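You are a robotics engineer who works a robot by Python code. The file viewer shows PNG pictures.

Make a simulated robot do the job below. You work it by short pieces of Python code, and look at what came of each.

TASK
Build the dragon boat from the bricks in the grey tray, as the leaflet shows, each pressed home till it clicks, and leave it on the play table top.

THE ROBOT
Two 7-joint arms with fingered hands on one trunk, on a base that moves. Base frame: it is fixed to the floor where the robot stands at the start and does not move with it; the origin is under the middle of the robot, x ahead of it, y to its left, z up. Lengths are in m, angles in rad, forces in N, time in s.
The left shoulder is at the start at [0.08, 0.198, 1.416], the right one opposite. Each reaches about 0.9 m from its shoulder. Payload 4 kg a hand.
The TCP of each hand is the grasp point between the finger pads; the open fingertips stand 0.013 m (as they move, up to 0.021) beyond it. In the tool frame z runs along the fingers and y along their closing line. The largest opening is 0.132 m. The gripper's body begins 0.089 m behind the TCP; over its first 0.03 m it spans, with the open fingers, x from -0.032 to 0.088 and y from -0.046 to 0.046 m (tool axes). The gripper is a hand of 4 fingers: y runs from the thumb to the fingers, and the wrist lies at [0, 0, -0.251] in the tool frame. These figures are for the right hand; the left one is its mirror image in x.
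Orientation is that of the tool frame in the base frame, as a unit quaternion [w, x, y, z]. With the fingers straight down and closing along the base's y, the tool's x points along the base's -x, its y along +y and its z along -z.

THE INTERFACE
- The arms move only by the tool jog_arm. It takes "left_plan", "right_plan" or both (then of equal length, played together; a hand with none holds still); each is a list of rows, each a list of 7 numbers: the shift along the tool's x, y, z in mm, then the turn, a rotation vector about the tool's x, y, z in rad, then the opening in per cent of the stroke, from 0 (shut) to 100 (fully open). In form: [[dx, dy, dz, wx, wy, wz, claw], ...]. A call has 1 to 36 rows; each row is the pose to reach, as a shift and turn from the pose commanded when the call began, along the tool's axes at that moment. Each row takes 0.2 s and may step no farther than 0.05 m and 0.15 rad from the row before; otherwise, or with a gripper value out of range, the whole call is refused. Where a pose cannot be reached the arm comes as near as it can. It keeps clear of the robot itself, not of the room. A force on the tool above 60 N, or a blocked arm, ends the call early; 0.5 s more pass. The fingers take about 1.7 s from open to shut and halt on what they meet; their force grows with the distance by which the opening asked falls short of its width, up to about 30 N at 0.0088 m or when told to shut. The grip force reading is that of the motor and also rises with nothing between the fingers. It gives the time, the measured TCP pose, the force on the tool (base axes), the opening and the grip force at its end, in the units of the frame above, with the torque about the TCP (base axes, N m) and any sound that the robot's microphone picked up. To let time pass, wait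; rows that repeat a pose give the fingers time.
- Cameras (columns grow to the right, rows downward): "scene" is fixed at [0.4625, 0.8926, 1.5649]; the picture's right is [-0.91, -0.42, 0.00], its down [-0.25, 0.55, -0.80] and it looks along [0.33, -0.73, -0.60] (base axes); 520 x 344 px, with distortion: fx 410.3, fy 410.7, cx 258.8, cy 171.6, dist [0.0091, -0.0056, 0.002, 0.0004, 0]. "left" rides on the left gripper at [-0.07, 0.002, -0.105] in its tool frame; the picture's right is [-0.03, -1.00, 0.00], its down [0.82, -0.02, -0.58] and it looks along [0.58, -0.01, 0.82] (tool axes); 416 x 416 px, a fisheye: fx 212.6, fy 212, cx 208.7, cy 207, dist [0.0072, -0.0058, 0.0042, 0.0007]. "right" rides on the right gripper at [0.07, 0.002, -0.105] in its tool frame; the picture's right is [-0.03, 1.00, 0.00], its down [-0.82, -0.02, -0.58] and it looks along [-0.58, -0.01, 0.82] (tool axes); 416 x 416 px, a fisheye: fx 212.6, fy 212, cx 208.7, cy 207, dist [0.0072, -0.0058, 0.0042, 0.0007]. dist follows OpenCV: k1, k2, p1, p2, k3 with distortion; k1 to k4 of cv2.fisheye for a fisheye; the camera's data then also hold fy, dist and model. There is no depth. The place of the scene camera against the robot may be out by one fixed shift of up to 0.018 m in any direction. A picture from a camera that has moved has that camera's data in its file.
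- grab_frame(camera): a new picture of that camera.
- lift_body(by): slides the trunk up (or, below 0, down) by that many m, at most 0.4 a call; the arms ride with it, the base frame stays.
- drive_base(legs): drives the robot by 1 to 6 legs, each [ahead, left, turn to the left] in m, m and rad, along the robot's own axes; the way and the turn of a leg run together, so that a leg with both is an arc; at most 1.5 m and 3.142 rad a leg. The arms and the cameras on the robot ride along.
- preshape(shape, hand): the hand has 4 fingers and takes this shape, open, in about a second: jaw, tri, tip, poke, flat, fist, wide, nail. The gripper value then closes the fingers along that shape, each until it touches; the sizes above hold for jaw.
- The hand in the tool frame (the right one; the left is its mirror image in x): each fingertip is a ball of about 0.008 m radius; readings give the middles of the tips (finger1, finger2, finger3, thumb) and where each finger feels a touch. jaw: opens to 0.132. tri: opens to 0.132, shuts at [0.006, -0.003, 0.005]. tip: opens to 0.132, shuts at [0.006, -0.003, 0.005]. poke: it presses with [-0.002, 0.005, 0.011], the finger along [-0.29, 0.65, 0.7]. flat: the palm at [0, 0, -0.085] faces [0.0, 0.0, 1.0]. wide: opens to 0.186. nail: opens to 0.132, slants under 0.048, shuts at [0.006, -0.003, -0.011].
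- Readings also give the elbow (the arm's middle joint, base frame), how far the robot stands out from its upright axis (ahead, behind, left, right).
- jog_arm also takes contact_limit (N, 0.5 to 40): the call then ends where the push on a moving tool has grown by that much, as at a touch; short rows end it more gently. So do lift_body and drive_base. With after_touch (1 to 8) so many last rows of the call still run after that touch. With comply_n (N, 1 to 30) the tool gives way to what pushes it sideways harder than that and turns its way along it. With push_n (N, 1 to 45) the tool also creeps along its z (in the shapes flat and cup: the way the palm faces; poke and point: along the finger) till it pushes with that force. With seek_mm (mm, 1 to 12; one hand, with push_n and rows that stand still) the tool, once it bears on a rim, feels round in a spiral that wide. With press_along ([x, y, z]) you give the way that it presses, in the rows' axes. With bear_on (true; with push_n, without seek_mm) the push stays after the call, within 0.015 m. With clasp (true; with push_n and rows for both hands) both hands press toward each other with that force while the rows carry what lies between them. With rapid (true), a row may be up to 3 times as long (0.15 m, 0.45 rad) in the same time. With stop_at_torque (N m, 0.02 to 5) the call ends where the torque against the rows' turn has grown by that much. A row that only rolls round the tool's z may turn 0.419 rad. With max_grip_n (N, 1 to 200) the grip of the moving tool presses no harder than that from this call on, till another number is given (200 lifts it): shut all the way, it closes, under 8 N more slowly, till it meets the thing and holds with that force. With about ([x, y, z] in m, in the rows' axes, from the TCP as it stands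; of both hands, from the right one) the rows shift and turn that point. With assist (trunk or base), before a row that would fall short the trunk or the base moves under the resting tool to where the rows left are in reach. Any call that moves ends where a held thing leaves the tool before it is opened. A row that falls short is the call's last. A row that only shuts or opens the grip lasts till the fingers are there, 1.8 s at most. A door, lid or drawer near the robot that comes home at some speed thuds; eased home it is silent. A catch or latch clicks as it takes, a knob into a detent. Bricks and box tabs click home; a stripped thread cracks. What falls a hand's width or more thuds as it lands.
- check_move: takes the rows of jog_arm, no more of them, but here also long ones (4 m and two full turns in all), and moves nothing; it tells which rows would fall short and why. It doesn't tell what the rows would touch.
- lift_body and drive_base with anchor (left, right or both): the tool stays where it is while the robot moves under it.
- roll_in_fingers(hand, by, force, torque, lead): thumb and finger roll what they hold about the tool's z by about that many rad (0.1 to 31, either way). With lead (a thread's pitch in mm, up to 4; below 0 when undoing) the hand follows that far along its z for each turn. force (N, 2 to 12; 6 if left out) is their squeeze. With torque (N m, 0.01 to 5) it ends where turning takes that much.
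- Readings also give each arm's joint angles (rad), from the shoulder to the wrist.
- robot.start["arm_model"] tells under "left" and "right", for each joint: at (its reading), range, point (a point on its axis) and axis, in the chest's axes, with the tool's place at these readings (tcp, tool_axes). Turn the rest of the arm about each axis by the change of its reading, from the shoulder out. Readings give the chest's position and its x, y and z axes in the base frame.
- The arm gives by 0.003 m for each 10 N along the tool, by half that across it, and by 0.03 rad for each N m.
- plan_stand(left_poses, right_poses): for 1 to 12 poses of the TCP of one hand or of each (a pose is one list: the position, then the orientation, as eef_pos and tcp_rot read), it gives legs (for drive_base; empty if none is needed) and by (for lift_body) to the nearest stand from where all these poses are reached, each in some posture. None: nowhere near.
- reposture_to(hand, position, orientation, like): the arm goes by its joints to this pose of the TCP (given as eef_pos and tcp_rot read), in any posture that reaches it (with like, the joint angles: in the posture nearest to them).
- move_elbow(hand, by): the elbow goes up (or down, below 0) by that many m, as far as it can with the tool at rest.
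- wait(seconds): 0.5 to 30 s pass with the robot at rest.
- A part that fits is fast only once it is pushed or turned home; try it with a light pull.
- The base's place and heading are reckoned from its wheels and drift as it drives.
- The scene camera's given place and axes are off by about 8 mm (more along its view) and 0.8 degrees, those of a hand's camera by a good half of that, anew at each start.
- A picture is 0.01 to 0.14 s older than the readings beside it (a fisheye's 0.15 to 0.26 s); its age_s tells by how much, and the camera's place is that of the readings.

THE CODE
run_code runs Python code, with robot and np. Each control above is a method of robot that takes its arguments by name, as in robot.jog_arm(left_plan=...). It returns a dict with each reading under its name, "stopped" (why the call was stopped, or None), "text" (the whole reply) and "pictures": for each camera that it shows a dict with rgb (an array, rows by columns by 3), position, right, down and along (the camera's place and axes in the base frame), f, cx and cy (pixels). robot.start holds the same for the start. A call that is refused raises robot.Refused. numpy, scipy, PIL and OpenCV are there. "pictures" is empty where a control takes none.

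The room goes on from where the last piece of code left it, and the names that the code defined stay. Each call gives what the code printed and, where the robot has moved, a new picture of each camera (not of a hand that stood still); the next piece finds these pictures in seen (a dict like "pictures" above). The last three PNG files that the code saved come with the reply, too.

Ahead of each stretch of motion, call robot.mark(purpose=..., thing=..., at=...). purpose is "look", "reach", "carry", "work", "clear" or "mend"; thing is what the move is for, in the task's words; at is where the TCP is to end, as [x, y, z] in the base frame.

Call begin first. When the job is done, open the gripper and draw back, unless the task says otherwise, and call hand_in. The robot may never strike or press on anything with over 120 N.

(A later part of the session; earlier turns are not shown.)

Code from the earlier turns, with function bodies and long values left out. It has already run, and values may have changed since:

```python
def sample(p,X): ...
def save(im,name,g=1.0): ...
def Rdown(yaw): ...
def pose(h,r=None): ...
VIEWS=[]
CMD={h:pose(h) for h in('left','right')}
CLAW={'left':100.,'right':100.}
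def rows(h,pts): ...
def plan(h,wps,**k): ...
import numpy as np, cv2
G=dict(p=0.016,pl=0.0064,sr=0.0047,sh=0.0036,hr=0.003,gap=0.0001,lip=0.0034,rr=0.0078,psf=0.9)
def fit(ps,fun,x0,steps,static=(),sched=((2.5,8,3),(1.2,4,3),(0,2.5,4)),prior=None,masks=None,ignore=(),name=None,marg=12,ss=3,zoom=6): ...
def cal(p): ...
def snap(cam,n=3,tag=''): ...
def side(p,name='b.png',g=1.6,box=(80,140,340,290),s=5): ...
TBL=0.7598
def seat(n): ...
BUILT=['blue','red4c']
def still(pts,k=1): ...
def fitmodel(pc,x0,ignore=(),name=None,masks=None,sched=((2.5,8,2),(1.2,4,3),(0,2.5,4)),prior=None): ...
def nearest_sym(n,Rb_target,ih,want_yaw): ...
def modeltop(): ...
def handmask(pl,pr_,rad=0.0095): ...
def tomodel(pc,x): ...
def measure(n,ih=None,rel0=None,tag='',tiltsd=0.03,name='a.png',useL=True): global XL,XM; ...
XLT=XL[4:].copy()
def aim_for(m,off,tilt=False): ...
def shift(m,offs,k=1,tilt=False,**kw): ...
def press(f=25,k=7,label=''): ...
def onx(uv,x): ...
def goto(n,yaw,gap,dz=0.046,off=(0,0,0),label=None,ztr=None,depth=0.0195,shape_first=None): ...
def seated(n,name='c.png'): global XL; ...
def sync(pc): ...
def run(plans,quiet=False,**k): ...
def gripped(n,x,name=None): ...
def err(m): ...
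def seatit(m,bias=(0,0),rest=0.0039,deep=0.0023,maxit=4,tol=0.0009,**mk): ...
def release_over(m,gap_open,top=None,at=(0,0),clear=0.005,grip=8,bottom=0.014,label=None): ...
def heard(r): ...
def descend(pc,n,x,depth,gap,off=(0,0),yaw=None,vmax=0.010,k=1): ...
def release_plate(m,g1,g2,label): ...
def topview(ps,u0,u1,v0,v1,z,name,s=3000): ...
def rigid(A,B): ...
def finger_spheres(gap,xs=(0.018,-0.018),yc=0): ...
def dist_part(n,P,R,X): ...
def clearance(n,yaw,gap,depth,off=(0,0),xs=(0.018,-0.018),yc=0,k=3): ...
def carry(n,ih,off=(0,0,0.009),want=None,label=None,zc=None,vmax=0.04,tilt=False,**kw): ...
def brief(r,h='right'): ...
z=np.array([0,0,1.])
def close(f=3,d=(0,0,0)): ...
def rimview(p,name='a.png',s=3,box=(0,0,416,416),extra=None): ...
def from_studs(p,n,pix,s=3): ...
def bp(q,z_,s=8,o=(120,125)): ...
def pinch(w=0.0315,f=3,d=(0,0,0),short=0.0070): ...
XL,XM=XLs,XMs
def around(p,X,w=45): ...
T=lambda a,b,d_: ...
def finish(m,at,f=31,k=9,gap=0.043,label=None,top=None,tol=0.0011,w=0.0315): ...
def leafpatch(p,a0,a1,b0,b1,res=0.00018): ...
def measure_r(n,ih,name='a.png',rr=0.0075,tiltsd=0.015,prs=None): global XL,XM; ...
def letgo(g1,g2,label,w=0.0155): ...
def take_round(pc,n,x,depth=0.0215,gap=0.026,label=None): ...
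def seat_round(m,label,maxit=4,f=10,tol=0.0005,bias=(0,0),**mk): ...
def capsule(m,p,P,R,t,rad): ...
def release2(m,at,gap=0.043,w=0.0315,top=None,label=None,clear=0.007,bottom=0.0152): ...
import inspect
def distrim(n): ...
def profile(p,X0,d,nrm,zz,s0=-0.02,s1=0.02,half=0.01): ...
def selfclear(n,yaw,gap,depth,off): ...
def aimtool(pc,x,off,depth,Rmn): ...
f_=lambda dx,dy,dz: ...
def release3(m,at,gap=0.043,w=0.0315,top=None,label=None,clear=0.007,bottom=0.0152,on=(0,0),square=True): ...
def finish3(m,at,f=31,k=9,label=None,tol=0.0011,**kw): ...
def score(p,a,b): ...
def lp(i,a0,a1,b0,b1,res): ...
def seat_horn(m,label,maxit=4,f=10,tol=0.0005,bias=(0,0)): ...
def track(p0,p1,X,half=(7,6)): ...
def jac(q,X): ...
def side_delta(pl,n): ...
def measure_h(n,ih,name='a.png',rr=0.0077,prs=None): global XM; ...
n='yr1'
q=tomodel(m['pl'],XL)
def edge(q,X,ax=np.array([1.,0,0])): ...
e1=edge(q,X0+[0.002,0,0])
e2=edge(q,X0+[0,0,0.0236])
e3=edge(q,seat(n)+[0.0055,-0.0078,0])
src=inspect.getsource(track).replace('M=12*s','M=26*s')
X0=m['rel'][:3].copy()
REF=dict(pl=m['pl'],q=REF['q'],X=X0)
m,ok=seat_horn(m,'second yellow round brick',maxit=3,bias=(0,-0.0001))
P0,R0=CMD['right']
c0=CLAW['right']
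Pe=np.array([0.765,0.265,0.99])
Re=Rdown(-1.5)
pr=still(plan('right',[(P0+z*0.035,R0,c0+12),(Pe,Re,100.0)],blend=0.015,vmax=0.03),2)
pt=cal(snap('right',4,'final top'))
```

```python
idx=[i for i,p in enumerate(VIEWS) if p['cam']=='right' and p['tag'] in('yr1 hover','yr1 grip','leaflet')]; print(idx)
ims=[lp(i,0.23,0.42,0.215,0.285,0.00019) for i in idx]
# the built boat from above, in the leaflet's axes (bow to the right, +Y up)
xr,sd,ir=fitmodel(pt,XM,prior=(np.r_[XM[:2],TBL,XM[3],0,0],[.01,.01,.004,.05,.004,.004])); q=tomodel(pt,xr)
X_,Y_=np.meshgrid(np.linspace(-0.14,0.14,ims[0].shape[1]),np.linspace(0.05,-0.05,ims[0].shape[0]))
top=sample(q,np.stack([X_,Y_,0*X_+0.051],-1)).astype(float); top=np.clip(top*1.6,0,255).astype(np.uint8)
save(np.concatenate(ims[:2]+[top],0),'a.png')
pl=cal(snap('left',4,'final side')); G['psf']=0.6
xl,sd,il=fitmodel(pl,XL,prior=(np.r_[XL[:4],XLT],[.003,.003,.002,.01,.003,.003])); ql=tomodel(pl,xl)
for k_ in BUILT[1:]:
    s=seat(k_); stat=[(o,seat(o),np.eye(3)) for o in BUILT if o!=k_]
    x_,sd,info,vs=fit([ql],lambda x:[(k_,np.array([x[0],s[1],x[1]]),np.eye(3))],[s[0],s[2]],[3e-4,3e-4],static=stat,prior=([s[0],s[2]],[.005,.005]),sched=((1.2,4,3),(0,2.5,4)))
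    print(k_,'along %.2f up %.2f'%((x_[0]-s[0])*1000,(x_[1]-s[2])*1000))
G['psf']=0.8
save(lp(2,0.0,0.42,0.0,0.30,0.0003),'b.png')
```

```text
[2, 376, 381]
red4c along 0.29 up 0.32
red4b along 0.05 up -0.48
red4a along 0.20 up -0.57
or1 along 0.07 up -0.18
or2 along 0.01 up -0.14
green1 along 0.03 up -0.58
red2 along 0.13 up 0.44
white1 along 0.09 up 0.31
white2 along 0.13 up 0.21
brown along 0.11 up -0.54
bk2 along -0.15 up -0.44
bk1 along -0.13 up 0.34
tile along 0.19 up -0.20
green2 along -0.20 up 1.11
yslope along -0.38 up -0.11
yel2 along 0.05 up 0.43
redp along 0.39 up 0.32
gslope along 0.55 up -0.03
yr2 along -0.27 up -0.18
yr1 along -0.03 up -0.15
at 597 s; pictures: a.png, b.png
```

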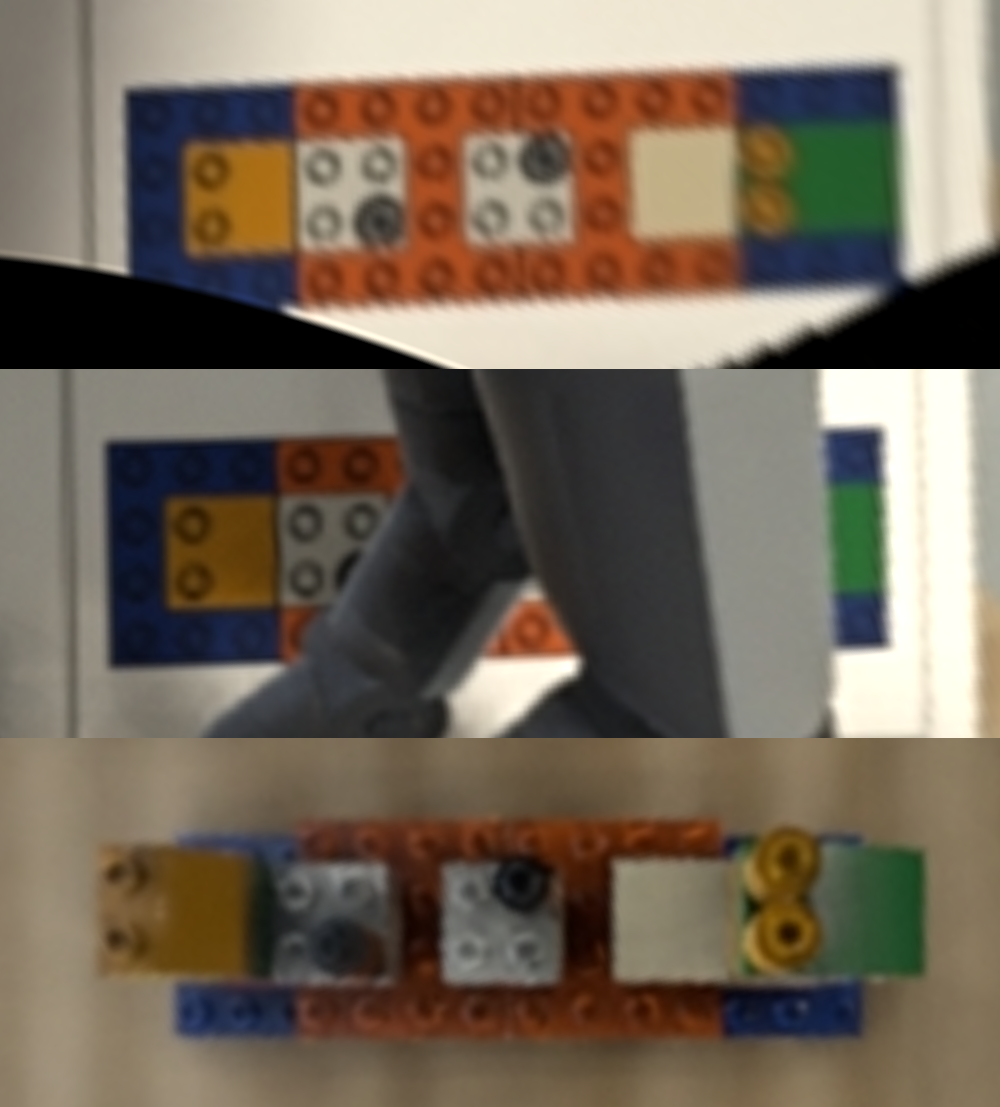

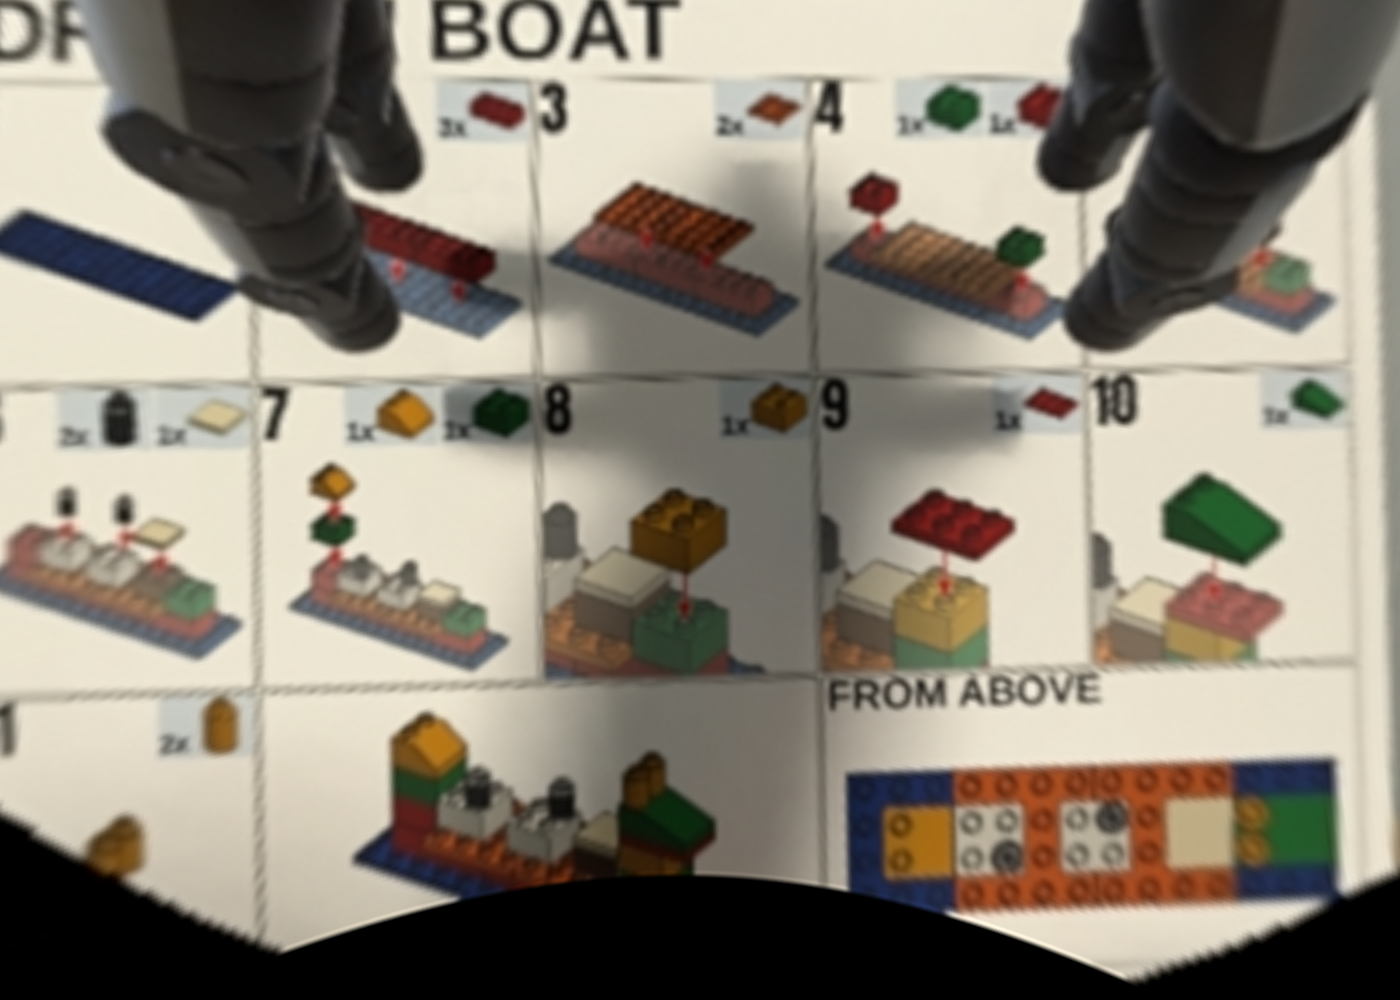

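```python
PL,RL=pose('left'); CMD['left']=(PL,RL); PR,RR=CMD['right']
PLe=np.array([0.80,0.53,0.98]); PRe=np.array([0.70,0.10,1.03])
pl_=plan('left',[(PL-RL[:,2]*0.06,RL,100.0),(PLe,RL,100.0)],n=9,blend=0.02)
pr_=plan('right',[(PRe,Rdown(-1.0),100.0)],n=9)
rr=robot.check_move(left_plan=rows('left',pl_),right_plan=rows('right',pr_)); print(rr['text'][:300])
if 'every row' in rr['text']:
    robot.mark(purpose='clear',thing='dragon boat',at=list(map(float,PRe)))
    r=run({'left':still(pl_,1),'right':still(pr_,1)}); print(r['stopped'],r.get('heard'))
    sc=snap('scene',3); save(cv2.resize(sc['rgb'][120:330,130:380],None,fx=4,fy=4,interpolation=cv2.INTER_CUBIC),'a.png',1.6)
    pf=snap('left',3,'end'); save(cv2.resize(pf['rgb'][::-1,::-1],None,fx=2.6,fy=2.6,interpolation=cv2.INTER_CUBIC),'b.png',1.4)
```

```text
left hand would fall short: row 7, 8, 9 (row 7: joint 3, 4, 6 at its end (1 is at the shoulder); short by 0.009 m and 0.0 rad; the last pose is in reach with the trunk moved by 0.05 m; with assist the robot looks for a place from which the rows are in reach)
right hand would fall short: row 5, 6, 7,
at 597 s; pictures: scene
```

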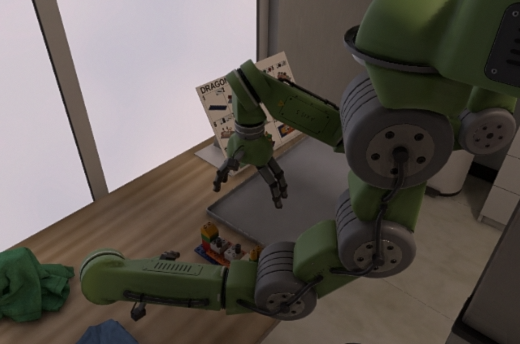

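```python
done=False
for PLe,PRe in(([0.83,0.53,0.945],[0.74,0.13,0.985]),([0.84,0.52,0.93],[0.75,0.14,0.97]),([0.84,0.50,0.91],[0.77,0.15,0.96])):
    PLe=np.array(PLe); PRe=np.array(PRe)
    pl_=plan('left',[(PL-RL[:,2]*0.06,RL,100.0),(PLe,RL,100.0)],n=8,blend=0.02)
    pr_=plan('right',[(PRe,Rdown(-1.2),100.0)],n=8)
    rr=robot.check_move(left_plan=rows('left',pl_),right_plan=rows('right',pr_)); print(rr['text'][:500])
    if 'fall short' not in rr['text']: done=True; break
if done:
    robot.mark(purpose='clear',thing='dragon boat',at=list(map(float,PRe)))
    r=run({'left':still(pl_,1),'right':still(pr_,1)}); print(r['stopped'],r.get('heard'))
    sc=snap('scene',3); save(cv2.resize(sc['rgb'][120:330,130:380],None,fx=4,fy=4,interpolation=cv2.INTER_CUBIC),'a.png',1.6)
    pf=snap('left',3,'end'); save(cv2.resize(pf['rgb'][::-1,::-1],None,fx=2.6,fy=2.6,interpolation=cv2.INTER_CUBIC),'b.png',1.4)
```

```text
every row is in reach
left fingertips at the last pose, as now bent (base frame): [[0.761, 0.558, 0.929], [0.754, 0.534, 0.955], [0.897, 0.494, 0.955], [0.903, 0.519, 0.93]]
right fingertips at the last pose, as now bent (base frame): [[0.803, 0.172, 0.979], [0.815, 0.138, 0.979], [0.678, 0.085, 0.979], [0.665, 0.119, 0.979]]
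t 599.8 pos [0.8322 0.5289 0.9453] aim-meas [-2.2  1.1 -0.3] rot [-3. 10. -2.] F [0.2, -0.1, 0.3] mean None gap 0.1318 grip 0.0 
t 599.8 pos [0.7406 0.1277 0.9826] aim-meas [-0.6  2.3  2.4] rot [-1. -9. -1.] F [0.1, -0.4, 0.4] mean None gap 0.1306 grip 0.2 
None None
at 600 s; pictures: scene, right, left, a.png, b.png
```

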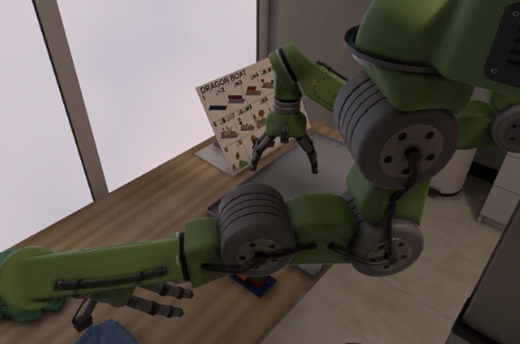

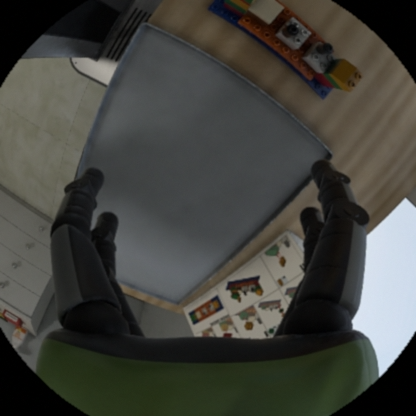

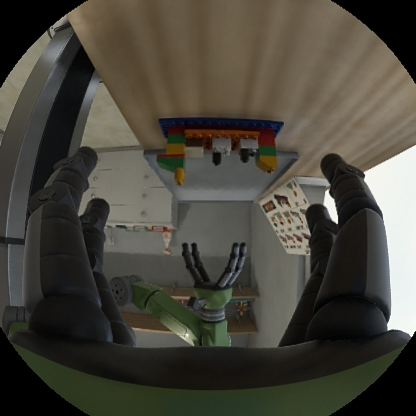

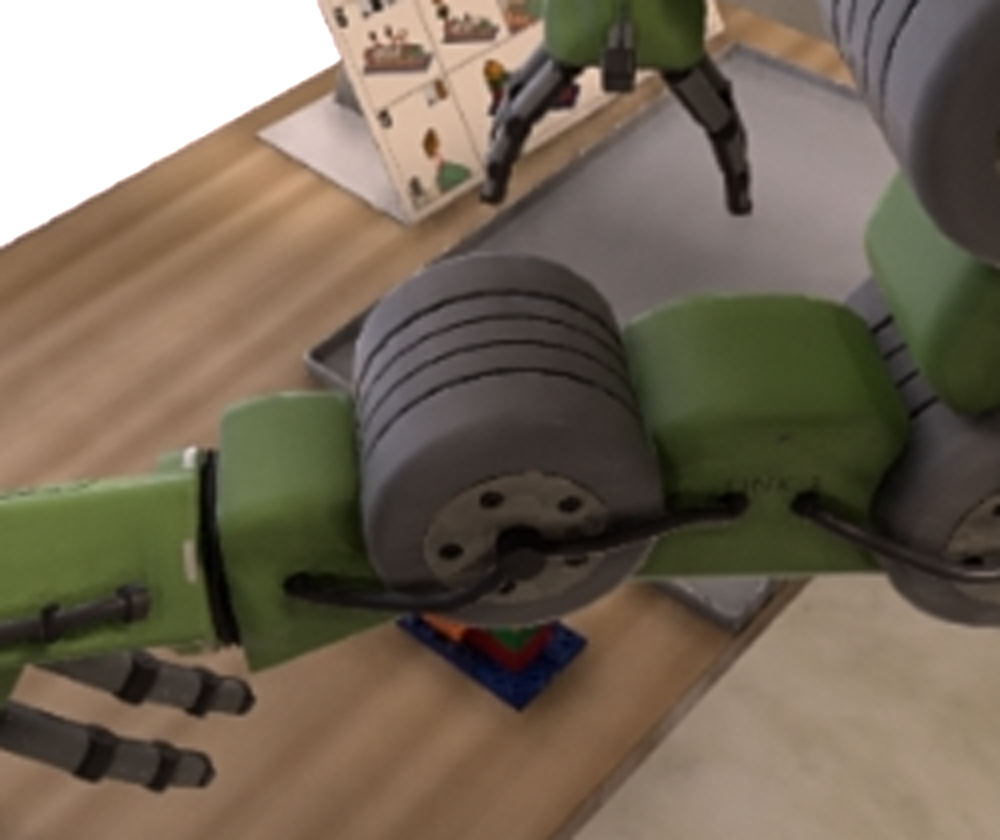

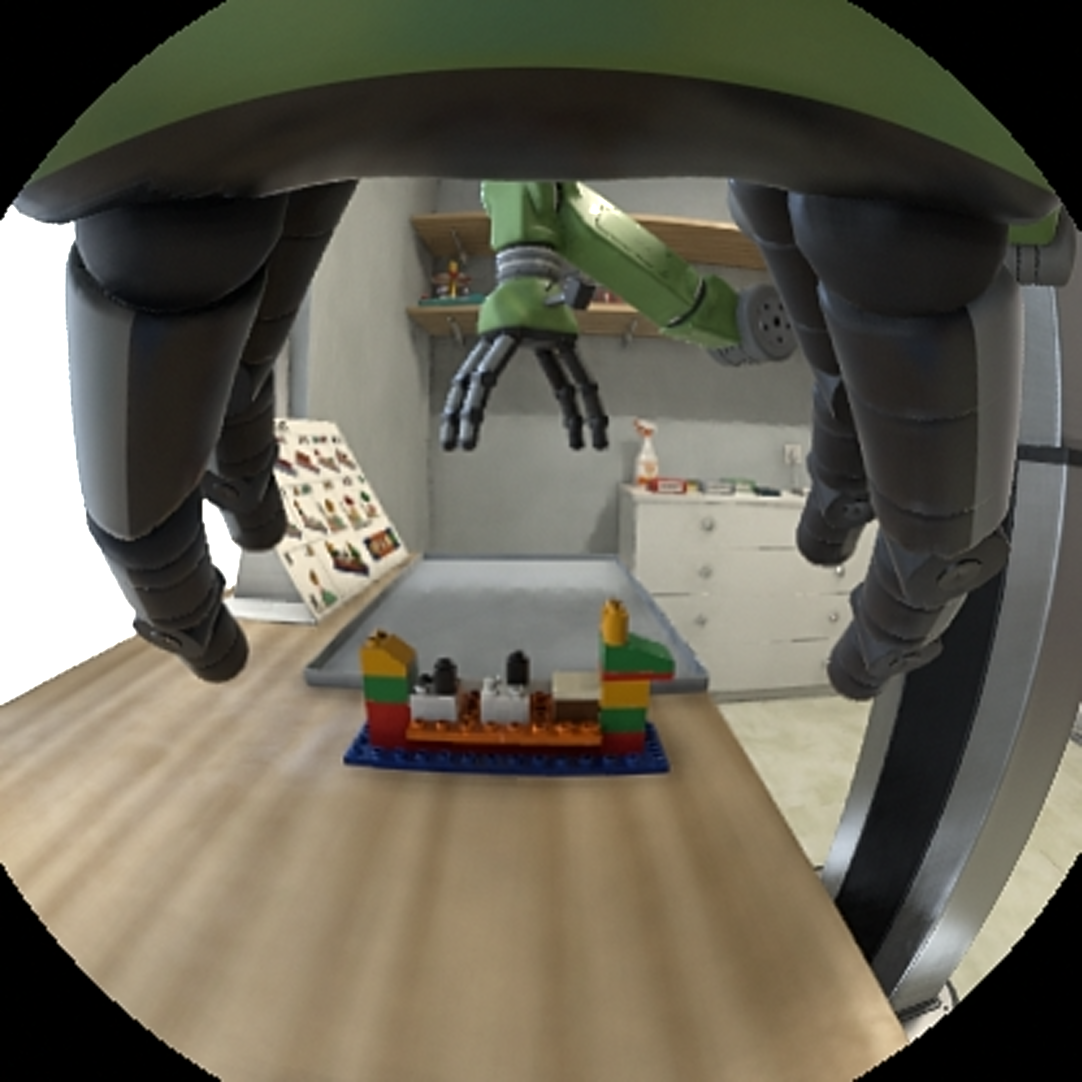

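Request:
hand_in()

```text
Handed in.
```

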